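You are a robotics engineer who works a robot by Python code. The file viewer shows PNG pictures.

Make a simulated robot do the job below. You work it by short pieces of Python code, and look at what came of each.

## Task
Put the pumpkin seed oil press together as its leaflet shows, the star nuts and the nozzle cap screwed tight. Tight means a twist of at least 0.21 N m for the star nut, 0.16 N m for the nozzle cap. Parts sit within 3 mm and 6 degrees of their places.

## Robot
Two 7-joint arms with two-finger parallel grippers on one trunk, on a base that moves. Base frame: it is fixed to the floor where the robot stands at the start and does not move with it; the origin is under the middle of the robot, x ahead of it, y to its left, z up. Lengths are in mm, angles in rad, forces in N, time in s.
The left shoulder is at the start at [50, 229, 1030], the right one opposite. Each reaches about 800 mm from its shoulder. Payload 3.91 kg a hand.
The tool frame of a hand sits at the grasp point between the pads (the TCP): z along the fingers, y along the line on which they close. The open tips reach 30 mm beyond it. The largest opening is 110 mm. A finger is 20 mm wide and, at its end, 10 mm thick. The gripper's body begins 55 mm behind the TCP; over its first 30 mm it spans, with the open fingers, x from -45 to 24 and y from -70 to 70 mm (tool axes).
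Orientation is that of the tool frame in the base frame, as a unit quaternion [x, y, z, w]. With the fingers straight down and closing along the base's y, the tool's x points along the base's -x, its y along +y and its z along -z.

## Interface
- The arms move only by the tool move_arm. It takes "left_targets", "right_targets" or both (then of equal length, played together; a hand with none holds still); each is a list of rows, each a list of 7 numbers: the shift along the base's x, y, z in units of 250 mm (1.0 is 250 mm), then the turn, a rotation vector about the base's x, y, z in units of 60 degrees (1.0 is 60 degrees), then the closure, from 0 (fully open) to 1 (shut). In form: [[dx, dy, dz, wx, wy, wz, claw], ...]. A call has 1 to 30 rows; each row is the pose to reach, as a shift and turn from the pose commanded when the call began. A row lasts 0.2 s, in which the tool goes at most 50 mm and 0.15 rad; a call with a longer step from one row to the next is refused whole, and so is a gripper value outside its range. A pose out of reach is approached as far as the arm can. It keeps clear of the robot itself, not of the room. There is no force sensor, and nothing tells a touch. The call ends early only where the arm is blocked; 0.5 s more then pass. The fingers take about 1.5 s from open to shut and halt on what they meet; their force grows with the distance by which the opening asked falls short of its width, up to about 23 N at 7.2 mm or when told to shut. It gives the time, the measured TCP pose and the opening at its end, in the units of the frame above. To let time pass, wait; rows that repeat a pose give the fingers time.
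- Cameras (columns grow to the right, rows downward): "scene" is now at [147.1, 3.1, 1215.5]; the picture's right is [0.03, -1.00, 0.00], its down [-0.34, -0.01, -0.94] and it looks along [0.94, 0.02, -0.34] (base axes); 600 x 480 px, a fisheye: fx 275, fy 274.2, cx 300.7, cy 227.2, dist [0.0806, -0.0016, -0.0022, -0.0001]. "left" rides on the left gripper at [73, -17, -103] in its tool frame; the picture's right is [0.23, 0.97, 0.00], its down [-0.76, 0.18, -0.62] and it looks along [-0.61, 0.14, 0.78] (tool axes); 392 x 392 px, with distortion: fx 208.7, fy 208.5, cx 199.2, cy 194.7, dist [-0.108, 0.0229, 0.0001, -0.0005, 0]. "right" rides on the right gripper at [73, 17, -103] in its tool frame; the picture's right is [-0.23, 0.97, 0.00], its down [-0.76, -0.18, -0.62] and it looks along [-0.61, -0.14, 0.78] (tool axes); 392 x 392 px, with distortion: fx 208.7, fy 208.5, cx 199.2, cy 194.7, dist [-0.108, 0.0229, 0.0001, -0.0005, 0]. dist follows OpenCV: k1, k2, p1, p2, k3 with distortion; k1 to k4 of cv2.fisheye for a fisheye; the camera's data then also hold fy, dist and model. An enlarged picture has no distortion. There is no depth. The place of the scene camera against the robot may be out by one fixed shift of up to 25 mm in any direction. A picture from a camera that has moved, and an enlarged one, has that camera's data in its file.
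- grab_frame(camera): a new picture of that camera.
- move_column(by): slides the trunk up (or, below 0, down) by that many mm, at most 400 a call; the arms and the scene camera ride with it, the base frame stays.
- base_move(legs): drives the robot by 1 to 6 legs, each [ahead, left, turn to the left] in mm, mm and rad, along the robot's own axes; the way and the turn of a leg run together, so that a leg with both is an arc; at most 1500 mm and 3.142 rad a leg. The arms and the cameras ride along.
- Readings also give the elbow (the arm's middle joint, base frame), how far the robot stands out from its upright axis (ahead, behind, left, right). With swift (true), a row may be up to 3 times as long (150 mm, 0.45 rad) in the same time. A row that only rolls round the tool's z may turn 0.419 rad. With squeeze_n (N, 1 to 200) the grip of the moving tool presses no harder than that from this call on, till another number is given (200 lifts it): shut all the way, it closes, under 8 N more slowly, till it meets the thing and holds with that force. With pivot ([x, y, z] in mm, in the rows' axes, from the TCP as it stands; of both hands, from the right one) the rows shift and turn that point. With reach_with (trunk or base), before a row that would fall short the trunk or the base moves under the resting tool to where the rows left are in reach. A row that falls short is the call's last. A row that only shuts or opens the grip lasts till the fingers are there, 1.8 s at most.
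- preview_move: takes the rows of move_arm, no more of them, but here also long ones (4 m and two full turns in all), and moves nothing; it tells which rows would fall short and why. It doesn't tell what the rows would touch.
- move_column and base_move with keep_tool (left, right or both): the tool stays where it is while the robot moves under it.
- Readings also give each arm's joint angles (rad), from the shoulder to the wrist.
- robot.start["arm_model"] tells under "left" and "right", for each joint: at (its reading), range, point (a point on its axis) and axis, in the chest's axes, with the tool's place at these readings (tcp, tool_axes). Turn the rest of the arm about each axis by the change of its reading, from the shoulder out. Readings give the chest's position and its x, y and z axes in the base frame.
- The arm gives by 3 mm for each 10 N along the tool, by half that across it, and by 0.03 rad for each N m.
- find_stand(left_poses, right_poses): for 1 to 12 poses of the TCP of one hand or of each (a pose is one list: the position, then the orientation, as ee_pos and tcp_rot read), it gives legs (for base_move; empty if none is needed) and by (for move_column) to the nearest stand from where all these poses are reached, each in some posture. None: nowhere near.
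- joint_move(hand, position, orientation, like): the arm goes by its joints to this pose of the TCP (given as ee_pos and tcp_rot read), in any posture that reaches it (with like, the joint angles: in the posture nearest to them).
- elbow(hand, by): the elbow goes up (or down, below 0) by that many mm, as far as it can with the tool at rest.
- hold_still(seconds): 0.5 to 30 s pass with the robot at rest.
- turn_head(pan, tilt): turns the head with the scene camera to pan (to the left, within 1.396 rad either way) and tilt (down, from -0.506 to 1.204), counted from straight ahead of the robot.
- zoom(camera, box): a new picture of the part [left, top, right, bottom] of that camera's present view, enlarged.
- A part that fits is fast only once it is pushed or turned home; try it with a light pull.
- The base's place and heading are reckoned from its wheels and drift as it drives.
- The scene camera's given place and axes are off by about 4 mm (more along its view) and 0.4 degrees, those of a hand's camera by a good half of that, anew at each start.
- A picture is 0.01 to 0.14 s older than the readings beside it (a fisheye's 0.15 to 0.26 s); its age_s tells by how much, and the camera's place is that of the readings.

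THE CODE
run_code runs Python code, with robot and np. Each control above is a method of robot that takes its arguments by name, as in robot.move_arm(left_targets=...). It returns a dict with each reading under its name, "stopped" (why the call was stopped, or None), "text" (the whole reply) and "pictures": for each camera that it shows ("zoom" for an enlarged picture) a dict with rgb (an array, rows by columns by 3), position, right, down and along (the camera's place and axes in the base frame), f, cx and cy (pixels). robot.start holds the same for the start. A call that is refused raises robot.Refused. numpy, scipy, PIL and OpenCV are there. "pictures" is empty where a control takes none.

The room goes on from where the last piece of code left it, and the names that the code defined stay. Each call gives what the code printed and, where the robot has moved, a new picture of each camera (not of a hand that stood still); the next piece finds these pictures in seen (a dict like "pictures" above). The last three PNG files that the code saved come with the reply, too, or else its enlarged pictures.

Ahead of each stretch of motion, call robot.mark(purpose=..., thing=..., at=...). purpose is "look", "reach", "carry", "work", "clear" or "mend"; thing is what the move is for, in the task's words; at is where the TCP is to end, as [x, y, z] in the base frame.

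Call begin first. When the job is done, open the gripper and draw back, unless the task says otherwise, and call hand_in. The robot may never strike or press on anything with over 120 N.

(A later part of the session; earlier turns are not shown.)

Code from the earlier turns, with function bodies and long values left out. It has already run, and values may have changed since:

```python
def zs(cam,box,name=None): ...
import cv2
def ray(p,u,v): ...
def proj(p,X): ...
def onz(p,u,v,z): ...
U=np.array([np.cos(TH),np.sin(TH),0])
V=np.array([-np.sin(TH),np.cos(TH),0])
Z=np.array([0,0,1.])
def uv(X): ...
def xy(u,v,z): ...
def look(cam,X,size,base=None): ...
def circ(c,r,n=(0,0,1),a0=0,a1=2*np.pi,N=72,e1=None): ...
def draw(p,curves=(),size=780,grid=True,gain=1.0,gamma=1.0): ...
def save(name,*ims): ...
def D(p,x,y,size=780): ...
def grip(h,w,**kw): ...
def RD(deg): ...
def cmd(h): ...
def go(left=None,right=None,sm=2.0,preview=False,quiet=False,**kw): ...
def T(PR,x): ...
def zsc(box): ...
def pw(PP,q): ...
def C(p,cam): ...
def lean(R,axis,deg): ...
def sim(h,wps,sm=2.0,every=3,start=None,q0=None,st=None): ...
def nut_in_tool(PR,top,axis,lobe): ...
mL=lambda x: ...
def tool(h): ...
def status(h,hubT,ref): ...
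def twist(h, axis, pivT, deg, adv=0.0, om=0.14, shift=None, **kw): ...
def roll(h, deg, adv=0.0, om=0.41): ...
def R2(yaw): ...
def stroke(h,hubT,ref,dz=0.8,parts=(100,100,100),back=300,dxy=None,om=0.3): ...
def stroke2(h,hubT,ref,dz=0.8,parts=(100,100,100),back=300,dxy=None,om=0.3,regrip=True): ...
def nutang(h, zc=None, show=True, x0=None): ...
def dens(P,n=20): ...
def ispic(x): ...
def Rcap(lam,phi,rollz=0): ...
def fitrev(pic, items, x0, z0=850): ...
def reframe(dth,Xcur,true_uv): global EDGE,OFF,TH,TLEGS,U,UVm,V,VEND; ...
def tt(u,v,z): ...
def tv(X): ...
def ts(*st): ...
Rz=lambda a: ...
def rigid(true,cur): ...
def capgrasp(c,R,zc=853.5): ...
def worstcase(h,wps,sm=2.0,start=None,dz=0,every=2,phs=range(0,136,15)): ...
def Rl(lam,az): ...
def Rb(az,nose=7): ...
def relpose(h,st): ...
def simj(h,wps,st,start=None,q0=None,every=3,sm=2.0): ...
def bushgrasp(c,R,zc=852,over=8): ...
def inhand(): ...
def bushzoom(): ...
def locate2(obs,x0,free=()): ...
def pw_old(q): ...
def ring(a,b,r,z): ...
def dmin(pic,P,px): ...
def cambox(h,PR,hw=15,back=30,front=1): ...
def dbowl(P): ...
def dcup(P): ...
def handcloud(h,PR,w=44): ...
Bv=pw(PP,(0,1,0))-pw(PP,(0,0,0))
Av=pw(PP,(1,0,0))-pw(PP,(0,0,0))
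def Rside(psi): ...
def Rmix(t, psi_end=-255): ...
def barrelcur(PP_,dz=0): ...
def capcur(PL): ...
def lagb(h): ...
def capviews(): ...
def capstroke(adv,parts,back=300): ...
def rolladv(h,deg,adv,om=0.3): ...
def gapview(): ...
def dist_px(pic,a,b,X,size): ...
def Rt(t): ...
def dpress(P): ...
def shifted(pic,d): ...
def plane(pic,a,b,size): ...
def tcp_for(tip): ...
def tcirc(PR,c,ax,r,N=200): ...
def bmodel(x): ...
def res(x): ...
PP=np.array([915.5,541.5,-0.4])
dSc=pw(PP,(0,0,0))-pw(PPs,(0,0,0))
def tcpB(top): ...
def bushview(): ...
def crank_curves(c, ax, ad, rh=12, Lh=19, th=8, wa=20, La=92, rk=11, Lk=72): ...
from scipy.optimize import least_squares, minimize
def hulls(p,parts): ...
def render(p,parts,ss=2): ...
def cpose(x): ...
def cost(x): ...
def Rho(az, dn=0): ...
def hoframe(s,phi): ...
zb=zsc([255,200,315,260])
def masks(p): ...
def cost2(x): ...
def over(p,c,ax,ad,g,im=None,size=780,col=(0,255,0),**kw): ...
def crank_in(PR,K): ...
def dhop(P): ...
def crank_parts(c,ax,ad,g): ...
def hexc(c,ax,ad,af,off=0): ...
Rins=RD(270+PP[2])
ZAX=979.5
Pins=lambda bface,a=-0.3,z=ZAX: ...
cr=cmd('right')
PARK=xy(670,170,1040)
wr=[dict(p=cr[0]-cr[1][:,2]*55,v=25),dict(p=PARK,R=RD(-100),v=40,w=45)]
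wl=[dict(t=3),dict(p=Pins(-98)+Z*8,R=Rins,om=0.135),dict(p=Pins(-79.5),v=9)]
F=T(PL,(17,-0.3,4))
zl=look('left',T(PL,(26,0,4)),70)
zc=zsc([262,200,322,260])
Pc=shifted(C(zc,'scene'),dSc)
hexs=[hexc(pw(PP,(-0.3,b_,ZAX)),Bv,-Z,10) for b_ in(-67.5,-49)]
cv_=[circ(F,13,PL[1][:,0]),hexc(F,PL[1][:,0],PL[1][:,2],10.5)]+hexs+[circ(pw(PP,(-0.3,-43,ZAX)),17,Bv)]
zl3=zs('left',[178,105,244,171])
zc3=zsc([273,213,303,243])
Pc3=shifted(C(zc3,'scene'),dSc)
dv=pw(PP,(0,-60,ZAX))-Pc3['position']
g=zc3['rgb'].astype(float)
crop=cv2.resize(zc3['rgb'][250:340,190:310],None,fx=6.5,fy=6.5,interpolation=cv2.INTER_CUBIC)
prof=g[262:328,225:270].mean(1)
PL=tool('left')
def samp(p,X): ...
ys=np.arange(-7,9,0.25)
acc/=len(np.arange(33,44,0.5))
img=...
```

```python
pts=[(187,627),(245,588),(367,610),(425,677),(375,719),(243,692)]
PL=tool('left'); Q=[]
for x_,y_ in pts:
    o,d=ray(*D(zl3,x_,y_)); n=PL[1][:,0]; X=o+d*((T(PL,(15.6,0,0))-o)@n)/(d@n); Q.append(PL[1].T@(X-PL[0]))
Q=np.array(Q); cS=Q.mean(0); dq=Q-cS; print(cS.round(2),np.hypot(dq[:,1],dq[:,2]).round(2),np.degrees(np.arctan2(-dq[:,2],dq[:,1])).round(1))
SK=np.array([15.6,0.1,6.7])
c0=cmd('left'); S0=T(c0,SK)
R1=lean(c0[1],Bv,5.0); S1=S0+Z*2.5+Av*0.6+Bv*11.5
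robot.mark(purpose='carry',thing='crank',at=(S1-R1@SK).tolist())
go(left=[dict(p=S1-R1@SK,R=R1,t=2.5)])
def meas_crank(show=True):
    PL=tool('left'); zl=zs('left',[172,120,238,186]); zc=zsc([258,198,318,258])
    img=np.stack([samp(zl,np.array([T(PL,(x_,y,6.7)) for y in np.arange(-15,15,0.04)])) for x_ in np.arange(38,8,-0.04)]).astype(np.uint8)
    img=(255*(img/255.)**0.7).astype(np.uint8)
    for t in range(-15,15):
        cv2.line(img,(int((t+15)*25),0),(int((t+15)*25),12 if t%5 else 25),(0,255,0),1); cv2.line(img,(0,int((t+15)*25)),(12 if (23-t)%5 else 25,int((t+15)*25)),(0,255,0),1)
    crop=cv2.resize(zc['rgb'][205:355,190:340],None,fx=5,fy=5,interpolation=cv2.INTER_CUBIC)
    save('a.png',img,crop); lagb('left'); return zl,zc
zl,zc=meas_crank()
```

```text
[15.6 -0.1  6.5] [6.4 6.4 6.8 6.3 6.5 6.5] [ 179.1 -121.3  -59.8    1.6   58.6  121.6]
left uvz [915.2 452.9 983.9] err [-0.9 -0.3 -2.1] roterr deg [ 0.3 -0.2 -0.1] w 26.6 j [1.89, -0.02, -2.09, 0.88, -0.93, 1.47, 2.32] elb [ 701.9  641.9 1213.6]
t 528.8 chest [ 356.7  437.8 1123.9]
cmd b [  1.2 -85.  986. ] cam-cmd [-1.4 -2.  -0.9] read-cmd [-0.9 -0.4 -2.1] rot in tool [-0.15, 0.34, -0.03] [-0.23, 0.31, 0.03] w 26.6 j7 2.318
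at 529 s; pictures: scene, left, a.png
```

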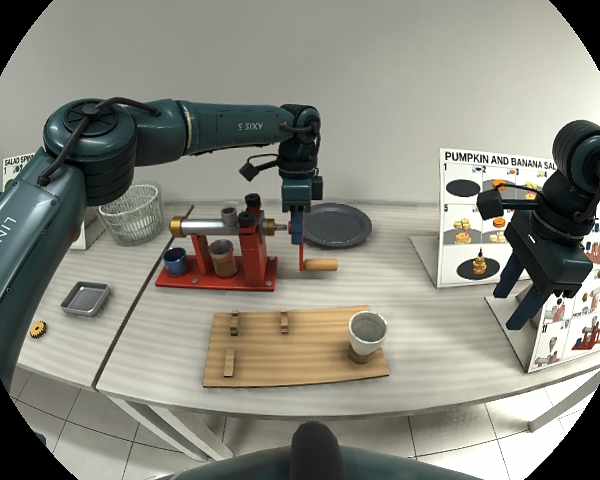

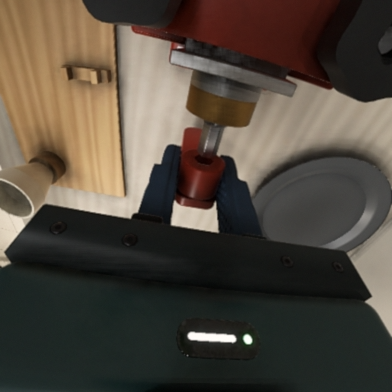

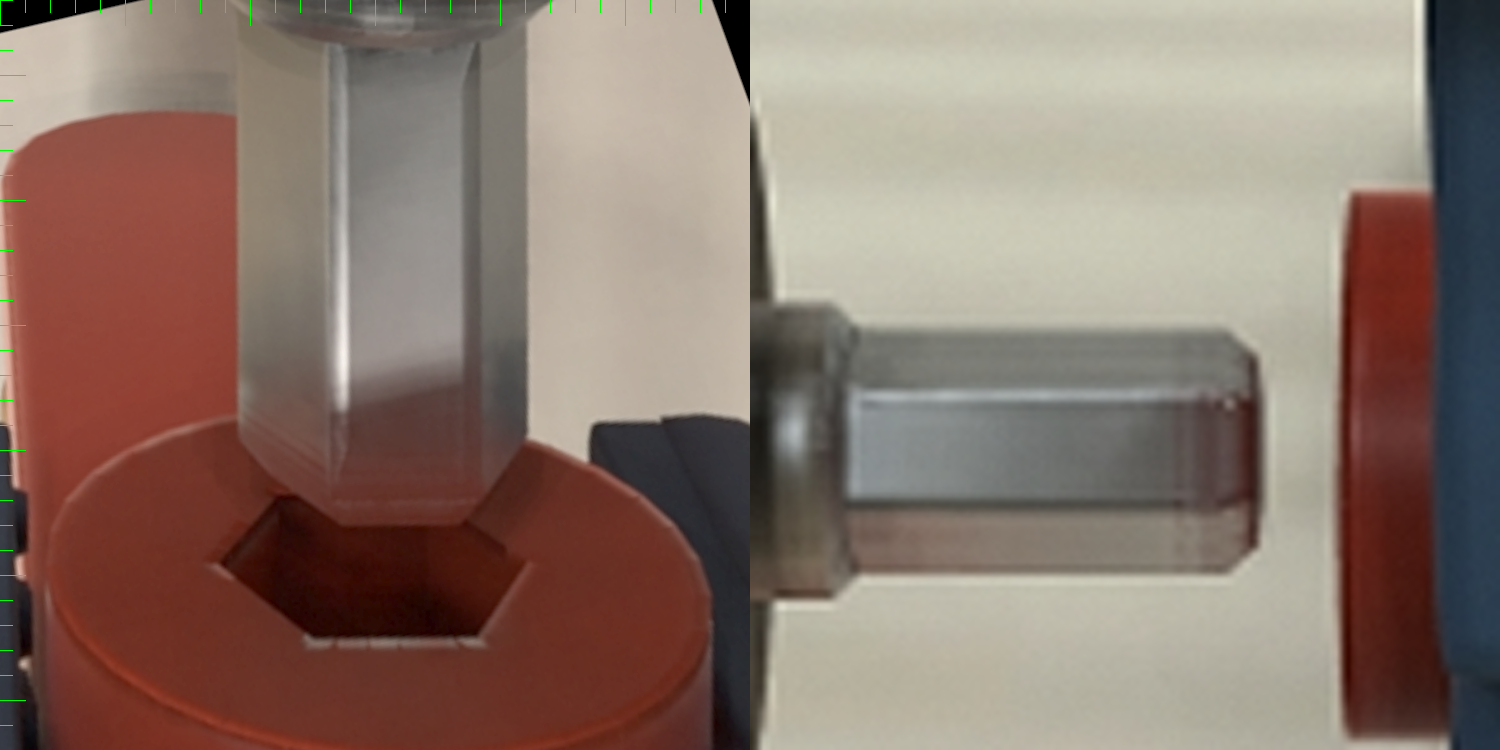

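```python
c0=cmd('left'); p1=c0[0]+Z*0.8+Av*0.5
robot.mark(purpose='work',thing='crank',at=(p1+Bv*22).tolist())
go(left=[dict(p=p1+Bv*2,t=1),dict(p=p1+Bv*10,v=3)])
zl,zc=meas_crank()
```

```text
left uvz [914.  461.9 985.5] err [-2.6 -1.4 -1.3] roterr deg [ 0.3 -0.2 -0.1] w 26.6 j [1.9, 0.01, -2.09, 0.91, -0.94, 1.46, 2.32] elb [ 704.8  657.1 1214.2]
t 530.7 chest [ 356.9  437.7 1123.9]
cmd b [  1.7 -75.  986.8] cam-cmd [-1.7 -1.4 -1.7] read-cmd [-2.6 -1.4 -1.3] rot in tool [-0.19, 0.37, 0.07] [-0.23, 0.31, 0.03] w 26.6 j7 2.316
at 531 s; pictures: scene, left, a.png
```

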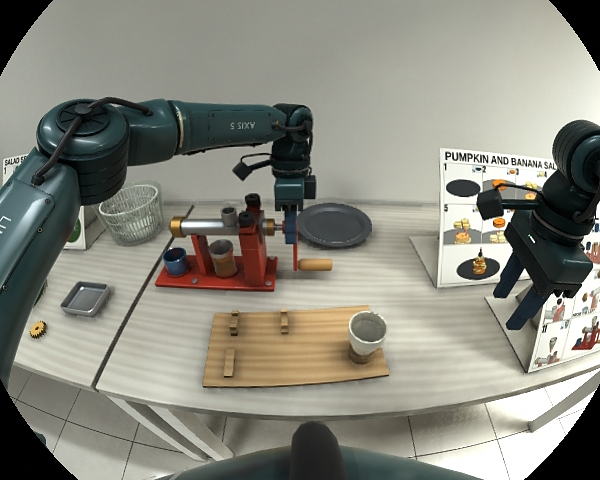

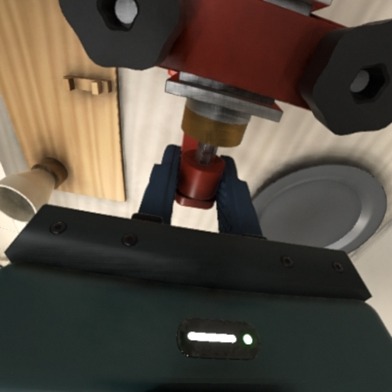

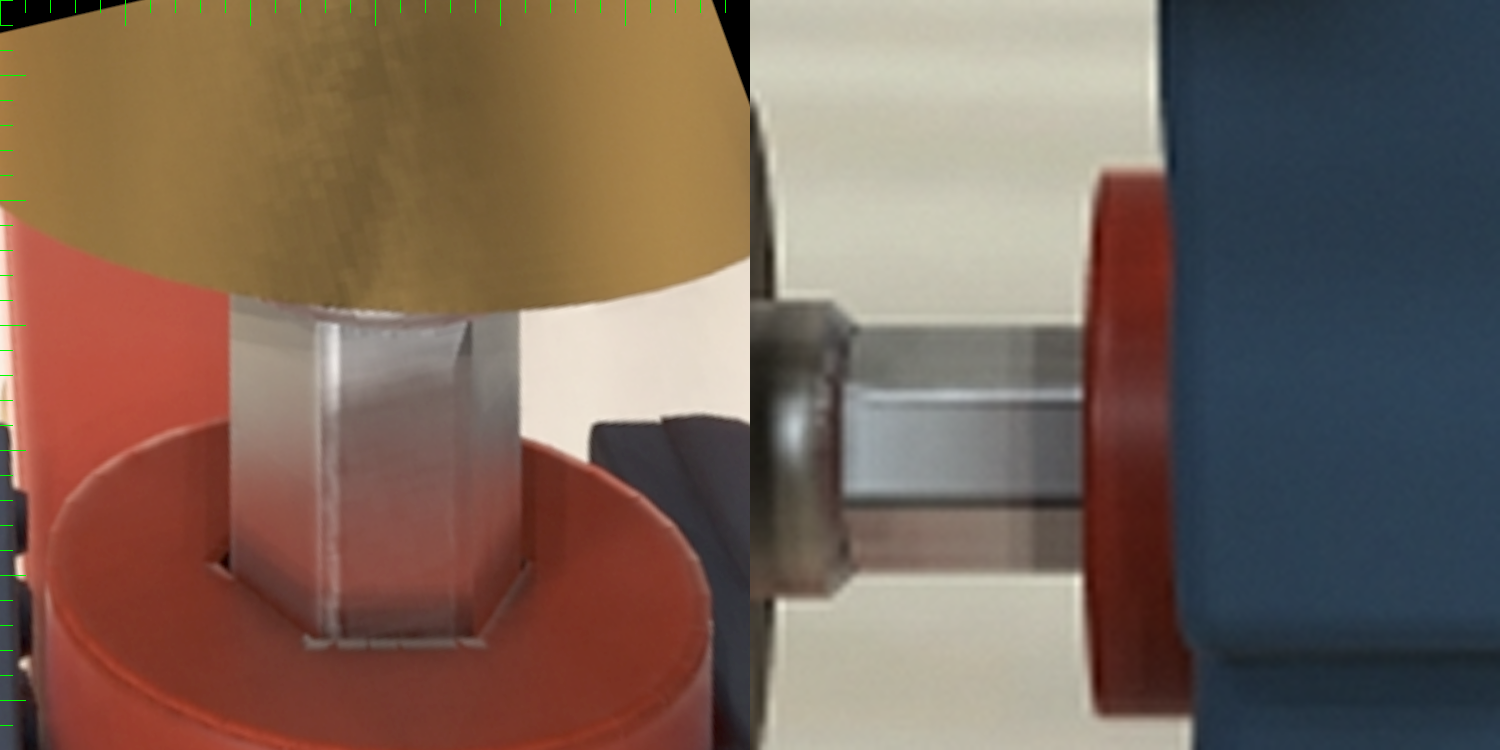

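```python
c0=cmd('left')
go(left=[dict(p=c0[0]+Bv*10.5-Z*0.2,v=3)])
def scn(box=[255,198,315,258]):
    zc=zsc(box); return zc
zc=zsc([258,198,318,258]); zl=zs('left',[150,90,260,200])
crop=cv2.resize(zc['rgb'][205:355,150:300],None,fx=5,fy=5,interpolation=cv2.INTER_CUBIC)
save('a.png',draw(zl,gamma=0.7),crop); lagb('left')
```

```text
left uvz [916.3 473.9 985.6] err [-0.5  0.2 -1. ] roterr deg [ 0.3 -0.2 -0.1] w 26.6 j [1.91, 0.04, -2.09, 0.94, -0.94, 1.46, 2.31] elb [ 702.8  663.5 1217. ]
t 532.4 chest [ 356.9  437.7 1123.9]
cmd b [  1.7 -64.5 986.6] cam-cmd [-0.5 -1.1 -0.3] read-cmd [-0.5  0.2 -1. ] rot in tool [-0.21, 0.24, -0.05] [-0.23, 0.31, 0.03] w 26.6 j7 2.309
at 532 s; pictures: scene, left, a.png
```

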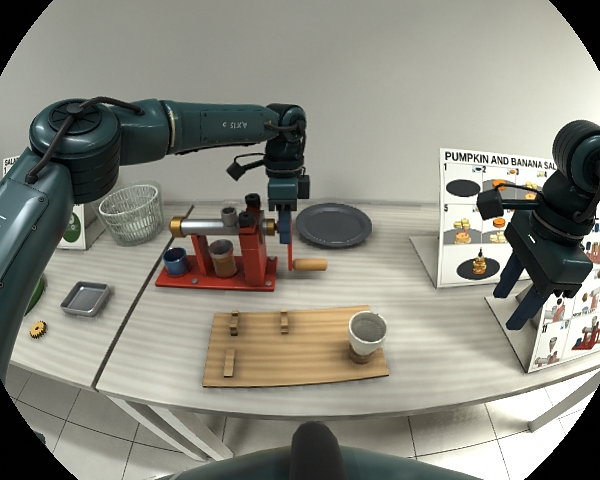

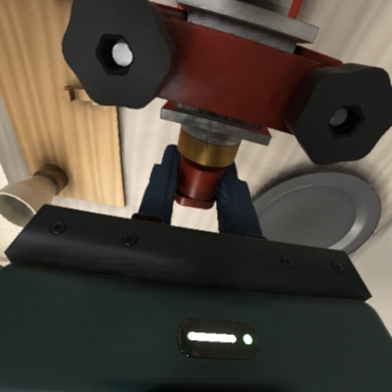

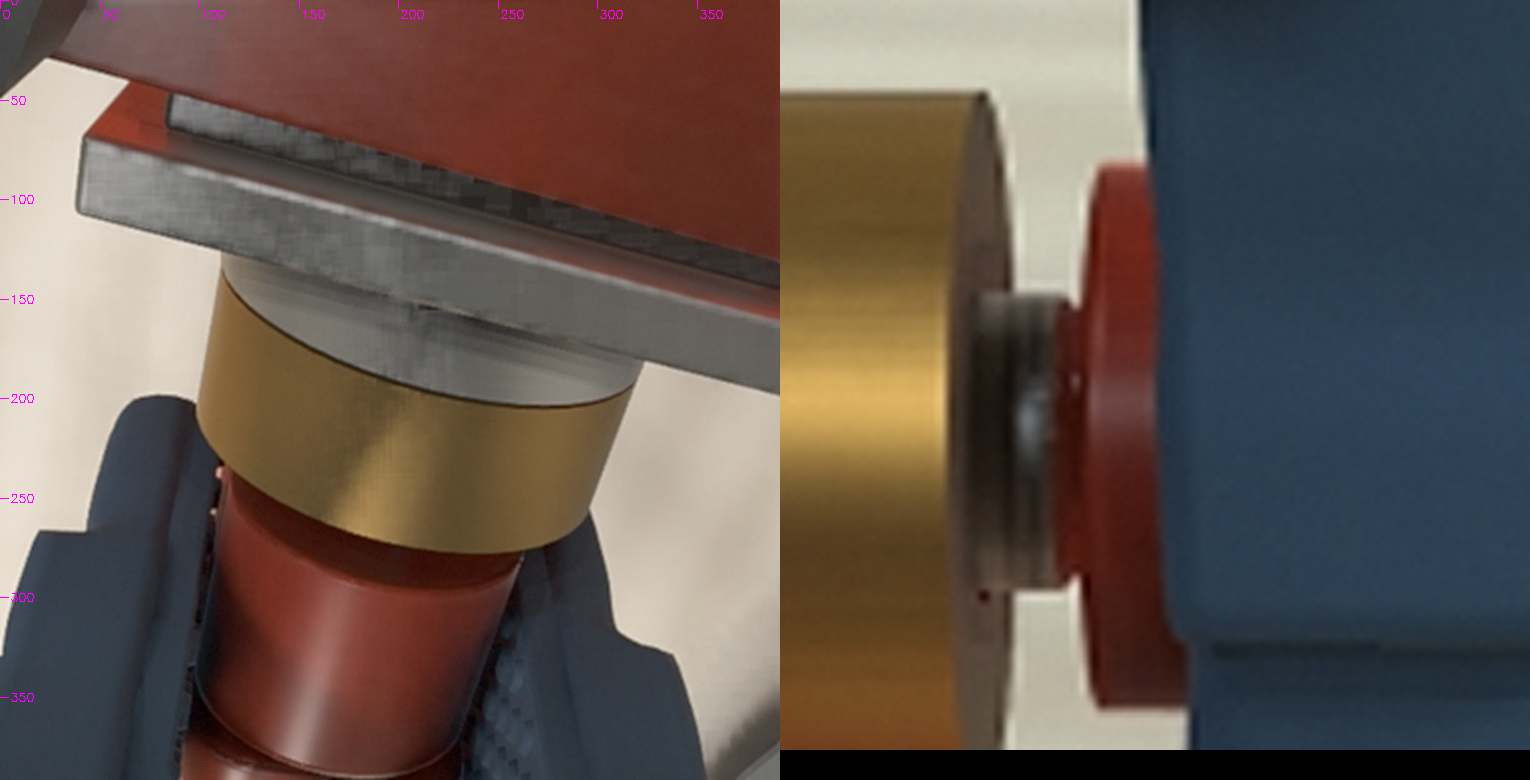

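```python
c0=cmd('left')
go(left=[dict(p=c0[0]+Bv*3.6,t=2)])
zc=zsc([258,198,318,258]); zw=zsc([245,195,335,285])
crop=cv2.resize(zc['rgb'][205:355,150:300],None,fx=5,fy=5,interpolation=cv2.INTER_CUBIC)
save('a.png',draw(zw,gamma=0.8),crop); lagb('left')
```

```text
left uvz [915.8 475.1 986.8] err [-1.  -2.3  0.2] roterr deg [ 0.1 -0.3 -0. ] w 26.6 j [1.91, 0.05, -2.09, 0.95, -0.94, 1.45, 2.31] elb [ 702.7  662.5 1216.7]
t 533.3 chest [ 356.9  437.3 1123.9]
cmd b [  1.7 -60.9 986.6] cam-cmd [ 0.6 -4.3 -0.5] read-cmd [-0.9 -2.3  0.2] rot in tool [-0.24, 0.05, 0.08] [-0.3, 0.06, 0.04] w 26.6 j7 2.309
at 533 s; pictures: scene, a.png
```

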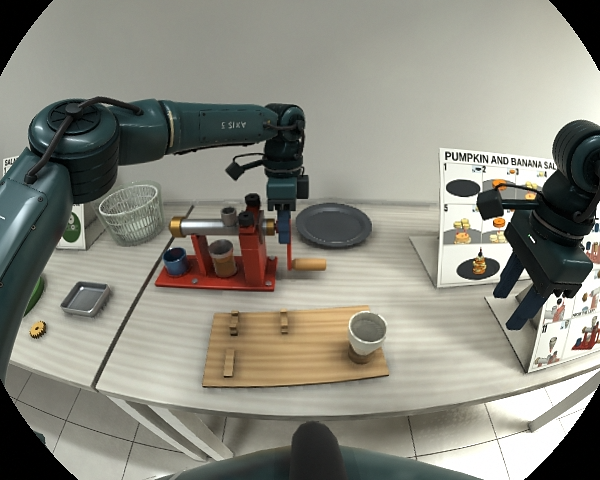

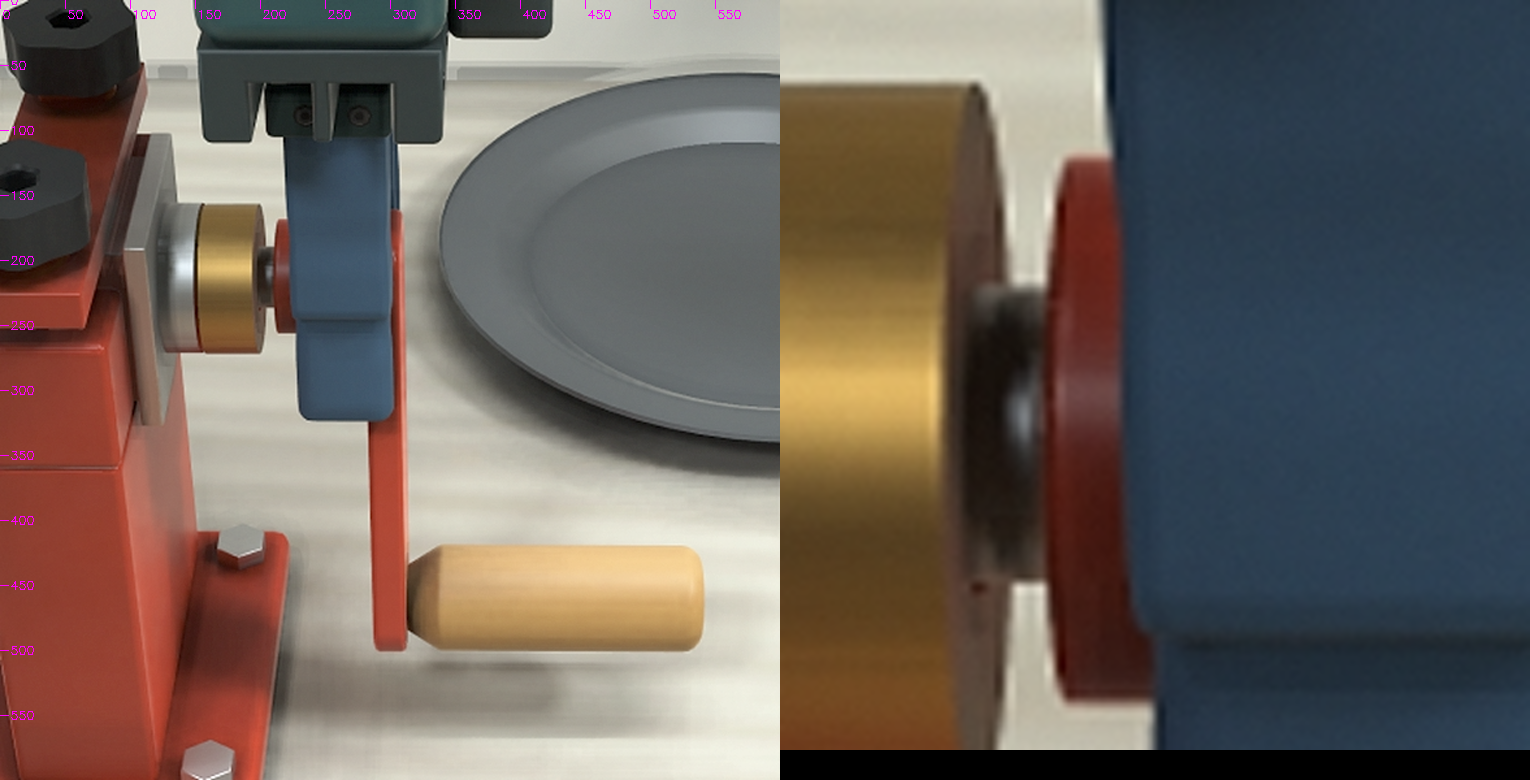

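```python
zw0=zw; zl0=zs('left',[140,90,270,220])
c0=cmd('left'); S0=T(c0,SK); R1=lean(c0[1],Bv,-5.0)
robot.mark(purpose='work',thing='crank',at=(S0-Bv*2-R1@SK).tolist())
go(left=[dict(p=c0[0]-Bv*2,t=1),dict(p=S0-Bv*2-R1@SK,R=R1,t=3)])
zw=zsc([245,195,335,285]); zl=zs('left',[140,90,270,220])
save('a.png',draw(zw0,gamma=0.8),draw(zw,gamma=0.8)); save('b.png',draw(zl0,gamma=0.7),draw(zl,gamma=0.7)); lagb('left')
```

```text
left uvz [914.7 474.8 986. ] err [-1.4 -0.6 -0.6] roterr deg [ 0.   0.2 -0. ] w 26.4 j [1.95, 0.08, -2.1, 1.06, -0.99, 1.36, 2.37] elb [ 698.9  674.4 1226. ]
t 534.8 chest [ 356.9  437.4 1123.9]
cmd b [  1.1 -62.9 986.6] cam-cmd [ 0.5 -1.3 -0.6] read-cmd [-1.4 -0.6 -0.6] rot in tool [0.26, -0.02, -0.11] [0.16, 0.01, 0.05] w 26.4 j7 2.37
at 535 s; pictures: scene, left, a.png, b.png
```

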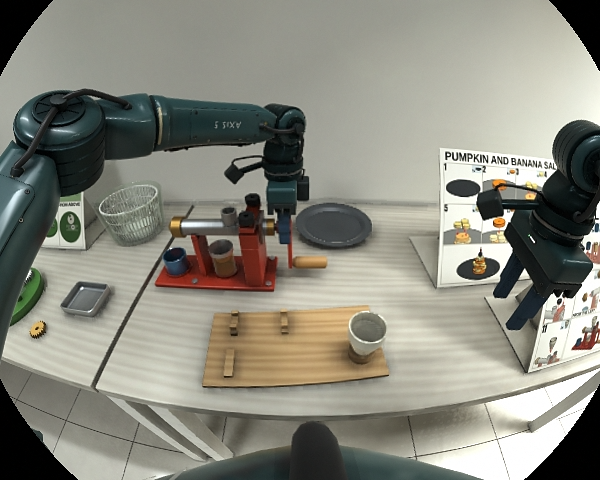

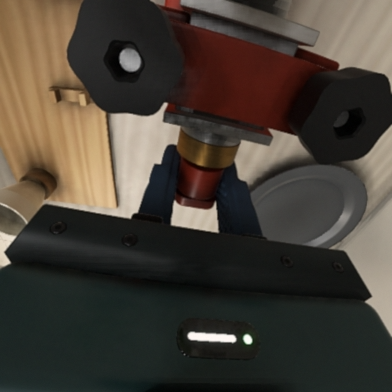

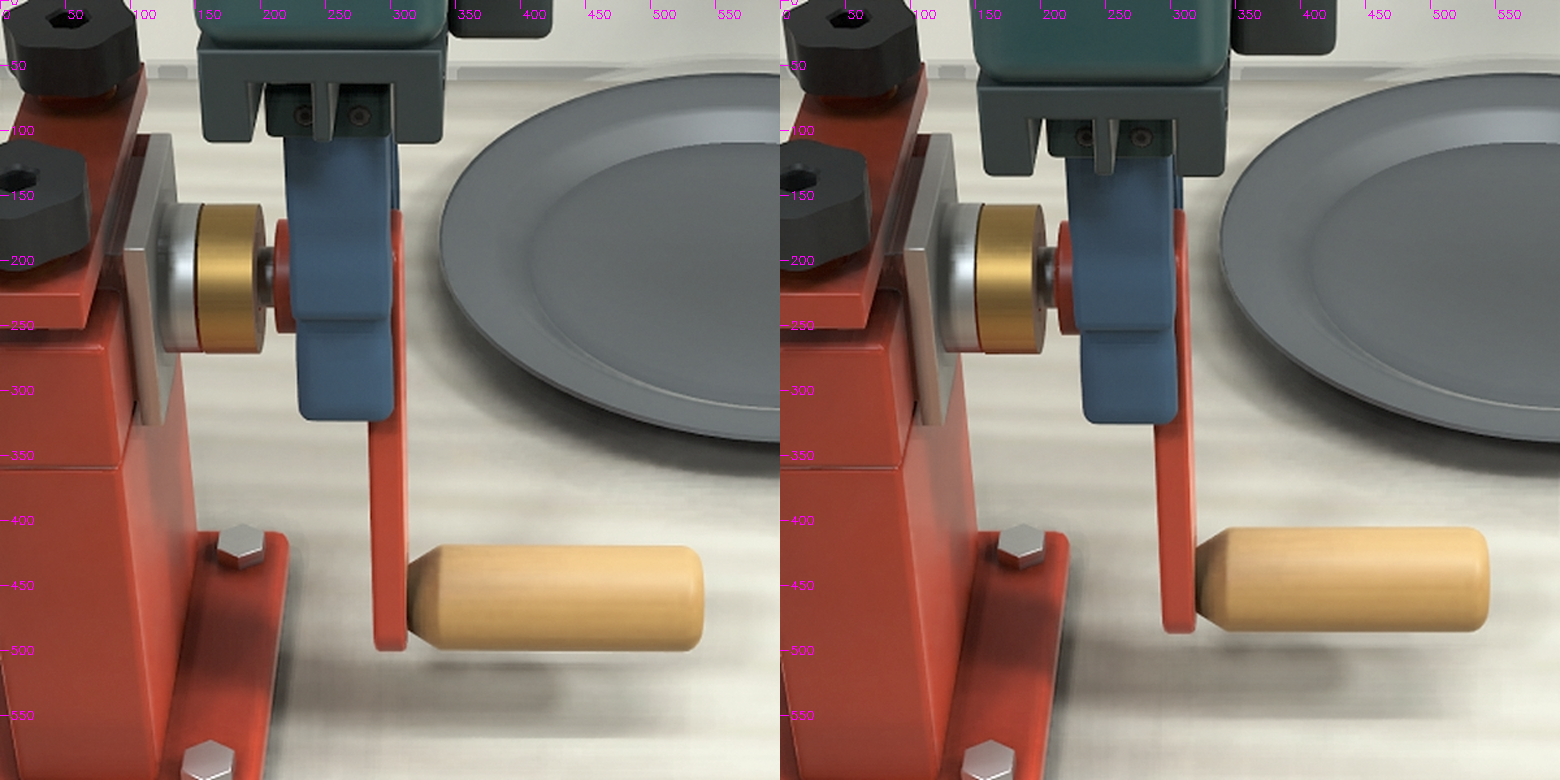

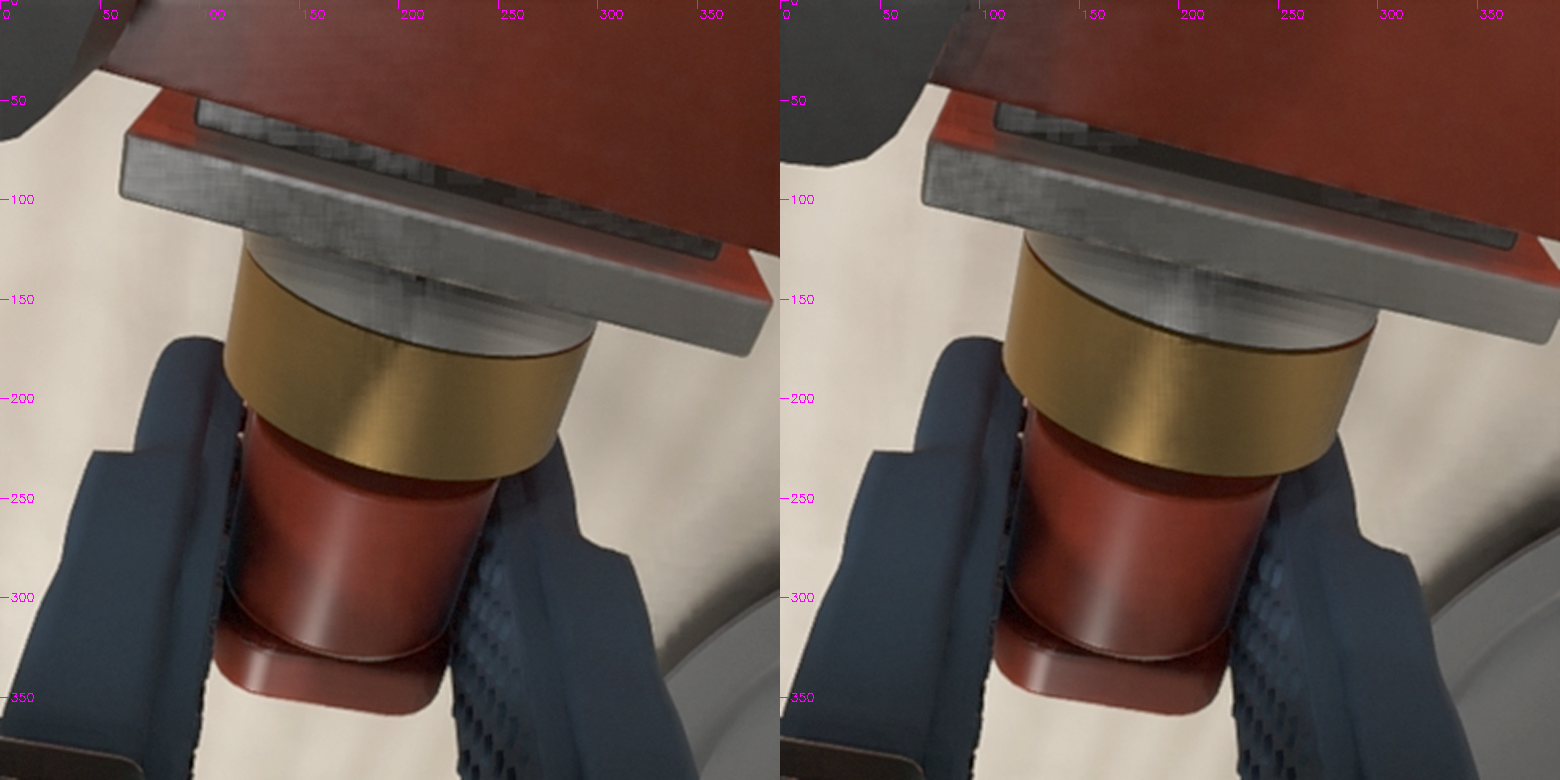

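```python
zn=zsc([255,200,315,260])
a=cv2.resize(zb['rgb'][190:380,80:270],None,fx=4,fy=4,interpolation=cv2.INTER_CUBIC); b=cv2.resize(zn['rgb'][190:380,80:270],None,fx=4,fy=4,interpolation=cv2.INTER_CUBIC)
save('a.png',a,b)
print(zb['f'],zn['f'])
```

```text
2238.2 2238.2
at 535 s; pictures: a.png
```

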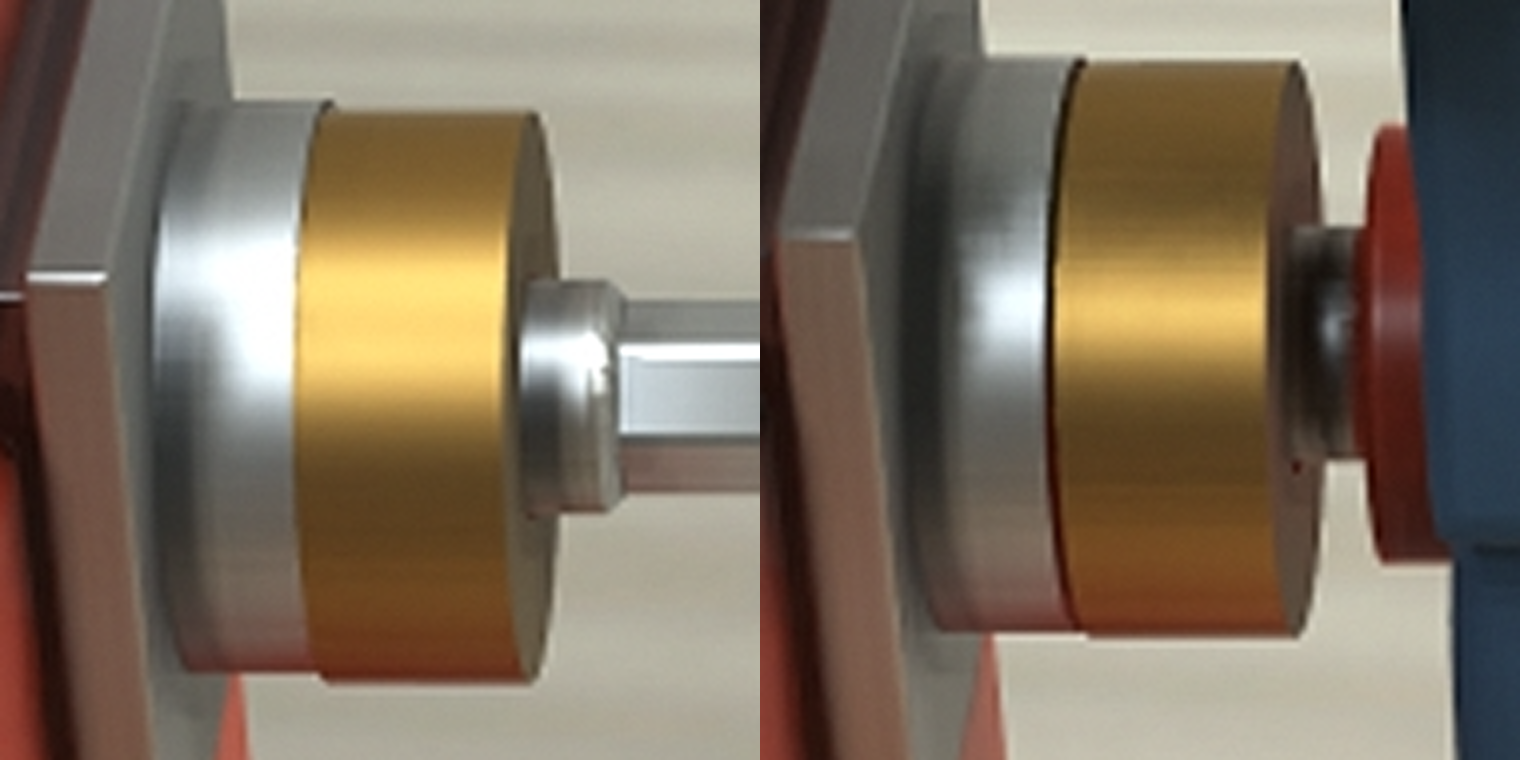

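```python
zh=zsc([330,298,404,372]); Ph=shifted(C(zh,'scene'),xy(-3.5,0,0))
def hop_curves(c,zr=930,R=30,hb=16,zc=885,rc=11,zring=877,rring=19,ztray=859):
    return [circ(xy(c[0],c[1],zr),R),circ(xy(c[0],c[1],zr-hb),R),circ(xy(c[0],c[1],zring),rring),circ(xy(c[0],c[1],ztray),rring)]
save('a.png',draw(zh),draw(Ph,hop_curves((707,355))))
```

```text
at 535 s; pictures: a.png
```

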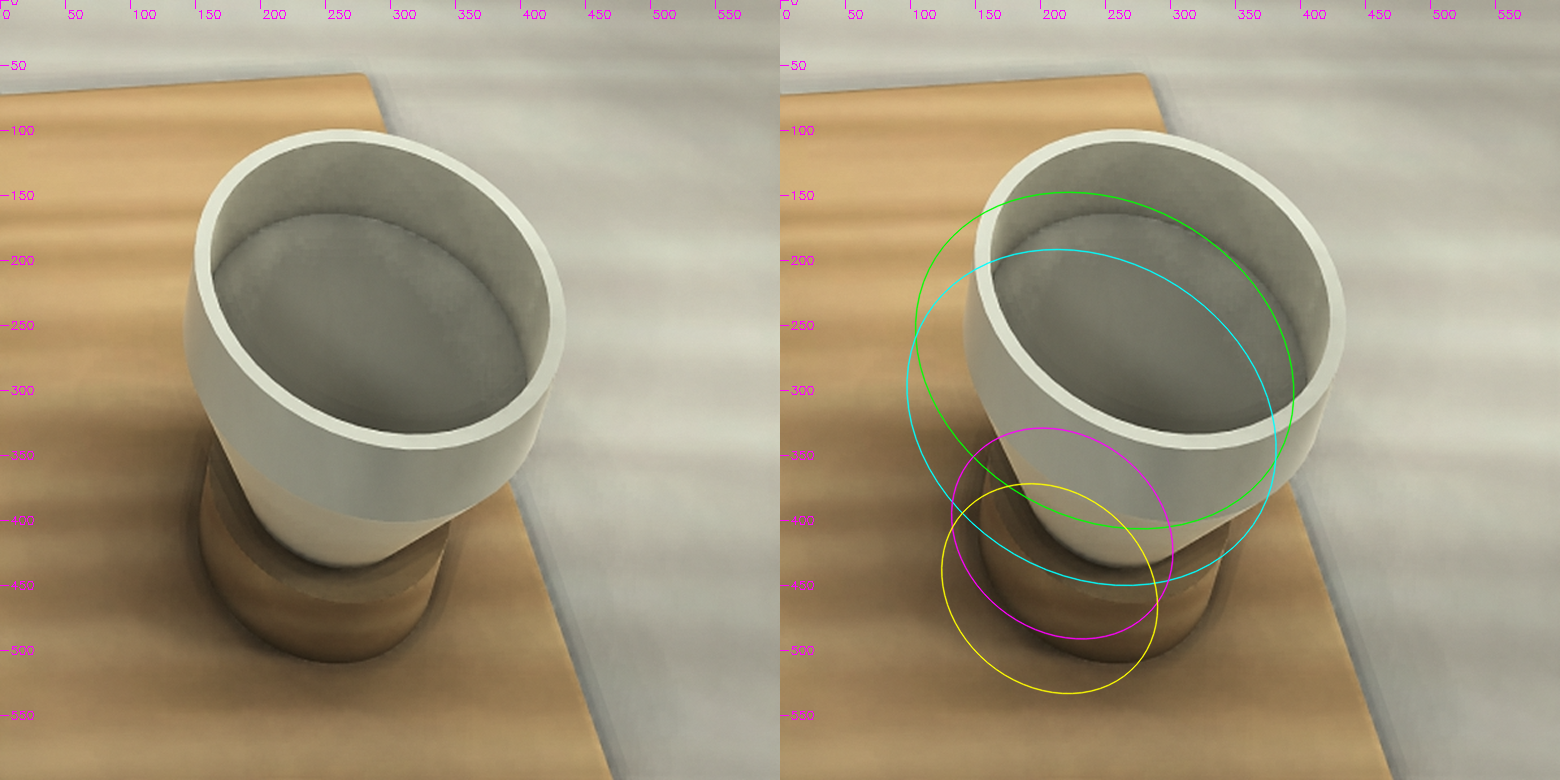

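```python
rim=[(345,129),(194,255),(566,320),(415,449),(250,165),(480,180),(250,375),(520,412)]
band=[(400,521),(300,496),(480,503),(220,432)]
rtop=[(350,603),(270,585),(420,581),(220,530)]
rbot=[(340,663),(250,628),(410,634),(203,545)]
hole=[(350,567),(290,553),(400,551)]
def resid_circ(P,pts,c,r,z):
    out=[]
    for x_,y_ in pts:
        X=onz(*D(P,x_,y_),z); out.append(np.linalg.norm((X-xy(c[0],c[1],z))[:2])-r)
    return out
for ztray in (857,859,861):
    f=lambda x: resid_circ(Ph,rim,x[:2],x[3],x[2])+resid_circ(Ph,band,x[:2],x[3],x[4])+resid_circ(Ph,rtop,x[:2],x[6],x[5])+resid_circ(Ph,rbot,x[:2],x[6],ztray)+resid_circ(Ph,hole,x[:2],x[7],x[5])
    r=least_squares(f,[715,345,935,30,915,880,20,13]); print(ztray,r.x.round(1),np.abs(r.fun).max().round(1))
xo=r.x
HOP=xy(xo[0],xo[1],xo[2])
c0=cmd('left')
for yaw in (270,250,235):
    Rg=RD(yaw)
    q=sim('left',[dict(p=c0[0]+Z*55,v=25),dict(p=HOP+Z*70,R=Rg),dict(p=HOP+Z*12)],every=100)
    q=sim('left',[dict(p=HOP+Z*80),dict(p=pw(PP,(-30,20,1125))),dict(p=pw(PP,(0,41.5,1125))),dict(p=pw(PP,(0,41.5,1085)))],start=(HOP+Z*12,Rg),q0=q,every=4)
```

```text
857 [715.6 344.9 935.9  29.3 915.5 874.9  21.1  14.7] 1.0
859 [714.5 345.4 937.5  29.1 917.3 876.8  21.   14.6] 0.9
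861 [713.4 345.9 939.2  29.  919.  878.7  20.9  14.6] 0.9
0 [916.1 475.4 992.2] [1.96, 0.09, -2.1, 1.05, -0.98, 1.37, 2.36] [ 698.  676. 1231.] {'fore': 299, 'upper': 297, 'hand': 196, 'tip': 112, 'lim': 0.46, 'err': -0.0}
11 [713.4 345.9 951.2] [2.13, -0.13, -2.05, 1.65, -0.97, 1.06, 3.04] [ 670.  610. 1278.] {'fore': 258, 'upper': 345, 'hand': 155, 'tip': 71, 'lim': -0.04, 'err': -0.0}
worst {'fore': 258, 'upper': 297, 'hand': 155, 'tip': 71, 'lim': -0.04, 'err': -0.0}
0 [713.4 345.9 962.6] [2.15, -0.12, -2.03, 1.64, -0.96, 1.08, 3.03] [ 668.  613. 1283.] {'fore': 270, 'upper': 349, 'hand': 167, 'tip': 83, 'lim': -0.03, 'err': -0.0}
4 [ 776.4  423.6 1057.9] [2.23, 0.14, -1.99, 1.57, -0.89, 1.33, 2.77] [ 655.  692. 1308.] {'fore': 354, 'upper': 370, 'hand': 262, 'tip': 178, 'lim': 0.23, 'err': -0.0}
8 [ 880.9  549.8 1118.7] [2.21, 0.32, -2.04, 1.22, -0.93, 1.58, 2.34] [ 653.  746. 1295.] {'fore': 335, 'upper': 359, 'hand': 309, 'tip': 239, 'lim': 0.43, 'err': -0.0}
11 [ 915.8  579.8 1085. ] [2.12, 0.32, -2.07, 1.12, -0.98, 1.55, 2.22] [ 667.  749. 1271.] {'fore': 300, 'upper': 340, 'hand': 274, 'tip': 205, 'lim': 0.46, 'err': -0.0}
worst {'fore': 270, 'upper': 340, 'hand': 167, 'tip': 83, 'lim': -0.03, 'err': -0.0}
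0 [916.1 475.4 992.2] [1.96, 0.09, -2.1, 1.05, -0.98, 1.37, 2.36] [ 698.  676. 1231.] {'fore': 299, 'upper': 297, 'hand': 196, 'tip': 112, 'lim': 0.46, 'err': -0.0}
11 [713.4 345.9 951.2] [2.09, -0.11, -2.01, 1.65, -1.03, 1.1, 2.72] [ 677.  616. 1268.] {'fore': 258, 'upper': 337, 'hand': 155, 'tip': 71, 'lim': 0.28, 'err': -0.0}
worst {'fore': 258, 'upper': 297, 'hand': 155, 'tip': 71, 'lim': 0.28, 'err': -0.0}
0 [713.4 345.9 962.6] [2.11, -0.1, -1.99, 1.64, -1.01, 1.12, 2.71] [ 675.  618. 1273.] {'fore': 270, 'upper': 341, 'hand': 167, 'tip': 83, 'lim': 0.29, 'err': -0.0}
4 [ 776.4  423.6 1057.9] [2.2, 0.16, -1.94, 1.57, -0.94, 1.36, 2.45] [ 661.  697. 1299.] {'fore': 354, 'upper': 362, 'hand': 262, 'tip': 178, 'lim': 0.55, 'err': -0.0}
8 [ 880.9  549.8 1118.7] [2.18, 0.33, -1.98, 1.22, -0.97, 1.6, 2.01] [ 657.  749. 1288.] {'fore': 335, 'upper': 353, 'hand': 304, 'tip': 239, 'lim': 0.4, 'err': -0.0}
11 [ 915.8  579.8 1085. ] [2.09, 0.34, -2.02, 1.12, -1.02, 1.57, 1.89] [ 670.  752. 1265.] {'fore': 300, 'upper': 334, 'hand': 269, 'tip': 205, 'lim': 0.44, 'err': -0.0}
worst {'fore': 270, 'upper': 334, 'hand': 167, 'tip': 83, 'lim': 0.29, 'err': -0.0}
0 [916.1 475.4 992.2] [1.96, 0.09, -2.1, 1.05, -0.98, 1.37, 2.36] [ 698.  676. 1231.] {'fore': 299, 'upper': 297, 'hand': 196, 'tip': 112, 'lim': 0.46, 'err': -0.0}
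11 [713.4 345.9 951.2] [2.06, -0.09, -1.98, 1.65, -1.07, 1.13, 2.48] [ 681.  620. 1261.] {'fore': 258, 'upper': 319, 'hand': 155, 'tip': 71, 'lim': 0.31, 'err': -0.0}
worst {'fore': 258, 'upper': 297, 'hand': 155, 'tip': 71, 'lim': 0.31, 'err': -0.0}
0 [713.4 345.9 962.6] [2.08, -0.08, -1.96, 1.64, -1.05, 1.15, 2.47] [ 679.  622. 1266.] {'fore': 270, 'upper': 335, 'hand': 167, 'tip': 83, 'lim': 0.32, 'err': -0.0}
4 [ 776.4  423.6 1057.9] [2.17, 0.17, -1.91, 1.57, -0.97, 1.38, 2.2] [ 666.  700. 1292.] {'fore': 354, 'upper': 357, 'hand': 262, 'tip': 178, 'lim': 0.57, 'err': -0.0}
8 [ 880.9  549.8 1118.7] [2.16, 0.34, -1.94, 1.23, -1.0, 1.62, 1.76] [ 660.  752. 1283.] {'fore': 335, 'upper': 349, 'hand': 306, 'tip': 239, 'lim': 0.39, 'err': -0.0}
11 [ 915.8  579.8 1085. ] [2.07, 0.35, -1.98, 1.12, -1.05, 1.59, 1.64] [ 672.  755. 1260.] {'fore': 300, 'upper': 330, 'hand': 271, 'tip': 205, 'lim': 0.42, 'err': -0.0}
worst {'fore': 270, 'upper': 330, 'hand': 167, 'tip': 83, 'lim': 0.32, 'err': -0.0}
at 535 s; pictures: none, as the robot has not moved
```

```python
HOP=xy(714.5,345.5,937.5); c0=cmd('left'); Rg=RD(235)
robot.mark(purpose='clear',thing='crank',at=(c0[0]+Z*55).tolist())
grip('left',40)
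robot.mark(purpose='reach',thing='hopper',at=(HOP+Z*13).tolist())
go(left=[dict(p=c0[0]+Z*62-Bv*2,v=24),dict(p=HOP+Z*85+U*35+V*12,R=Rg,w=80,v=42),dict(p=HOP+Z*55,w=82,v=26)])
zl=look('left',HOP-Z*15,130); zw=zsc([245,195,335,285])
save('a.png',draw(zl,[circ(HOP,29.1),circ(HOP-Z*20,29.1),circ(HOP-Z*60.7,21)],gamma=0.8),draw(zw,gamma=0.8))
```

```text
left width 40.5
left uvz [713.2 346.1 991.3] err [-1.3  0.6 -1.2] roterr deg [-0.1 -0.   0. ] w 81.7 j [2.12, -0.07, -1.93, 1.62, -1.0, 1.2, 2.45] elb [ 672.4  627.5 1279.8]
t 539.2 chest [ 356.6  438.  1124.3]
at 539 s; pictures: scene, left, a.png
```

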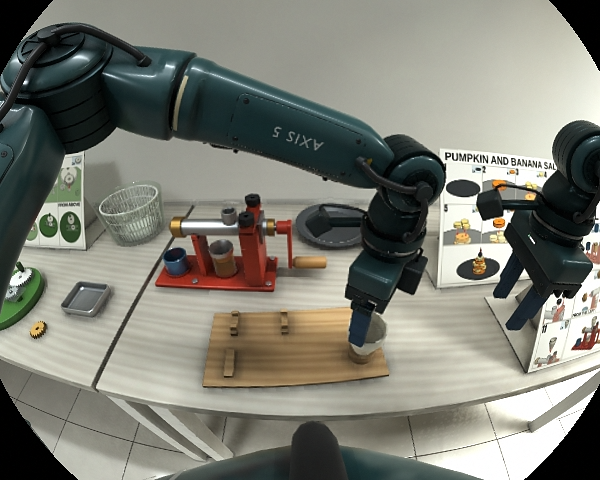

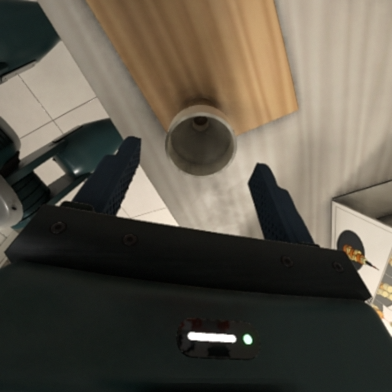

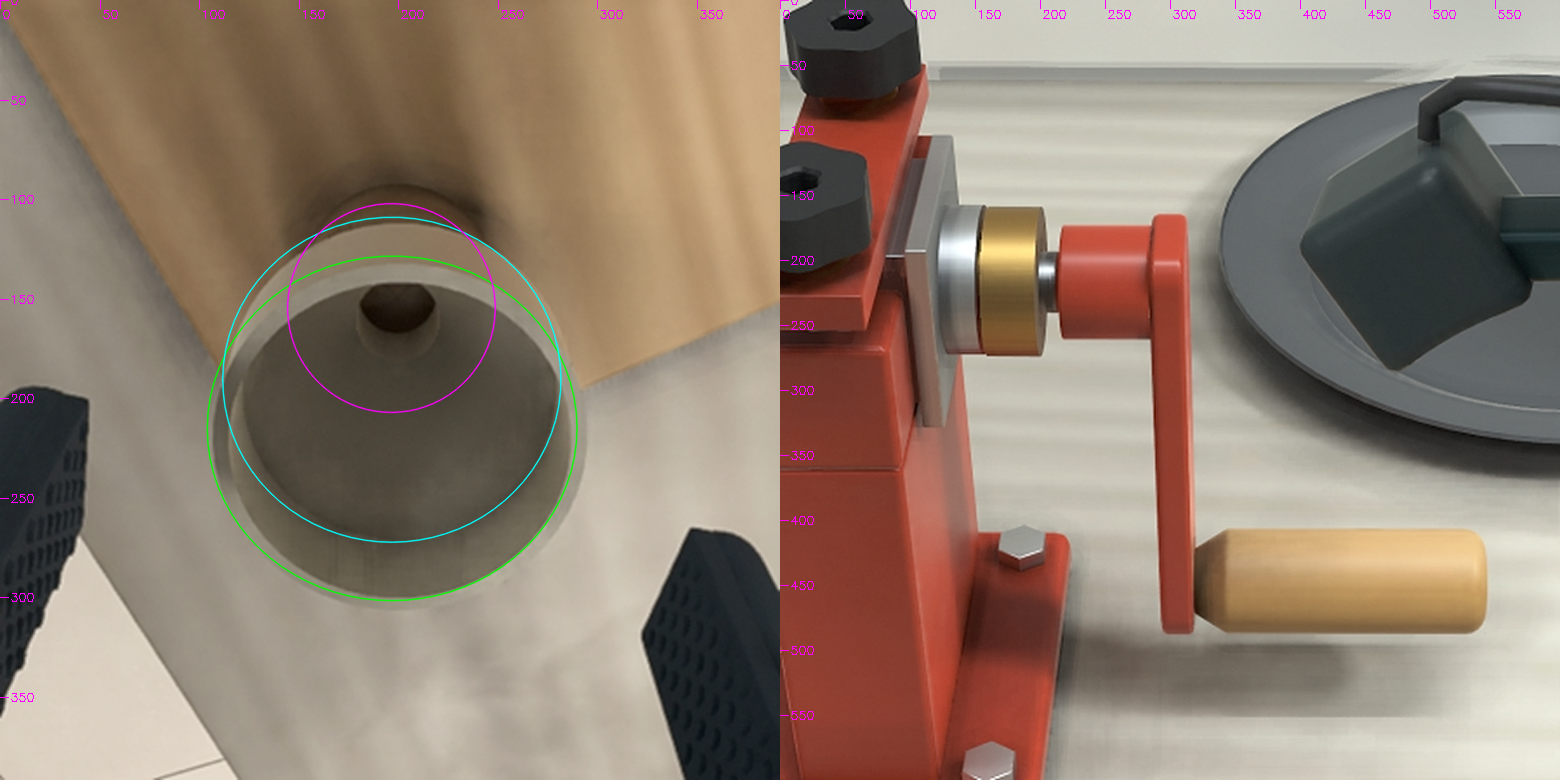

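```python
rimL=[(212,440),(587,440),(400,263),(400,609),(268,312),(532,312),(268,560),(530,560)]
r=least_squares(lambda x: resid_circ(zl,rimL,x[:2],x[2],937.5),[714,345,29]); print(r.x.round(1),r.fun.round(1))
HOP=xy(r.x[0],r.x[1],937.5); RH=r.x[2]
off=cmd('left')[0]-tool('left')[0]; print(uv(off))
tgt=HOP+Z*12+off*np.array([1,1,0.5])
robot.mark(purpose='reach',thing='hopper',at=tgt.tolist())
go(left=[dict(p=tgt+Z*22,v=18),dict(p=tgt,w=72,v=14)])
grip('left',0,squeeze_n=16)
PL=tool('left')
zl=look('left',HOP-Z*15,130); zh2=zsc([325,280,415,370])
save('a.png',draw(zl,[circ(HOP,RH),circ(HOP-Z*20,RH)],gamma=0.8),draw(zh2,gamma=0.8)); print((PL[1].T@(HOP-PL[0])).round(1))
```

```text
[715.1 343.7  29.6] [ 0.   0.  -0.1 -0.1  0.1  0.  -0.   0.1]
[1.  0.4 0.5]
left uvz [714.9 342.4 948.2] err [-1.2 -1.7 -1.6] roterr deg [ 0.2 -0.1  0. ] w 71.9 j [2.06, -0.11, -1.99, 1.63, -1.06, 1.12, 2.47] elb [ 681.2  618.2 1259.4]
t 540.9 chest [ 356.6  437.8 1124.3]
left width 57.3
[ 0.8  0.2 13. ]
at 542 s; pictures: scene, left, a.png
```

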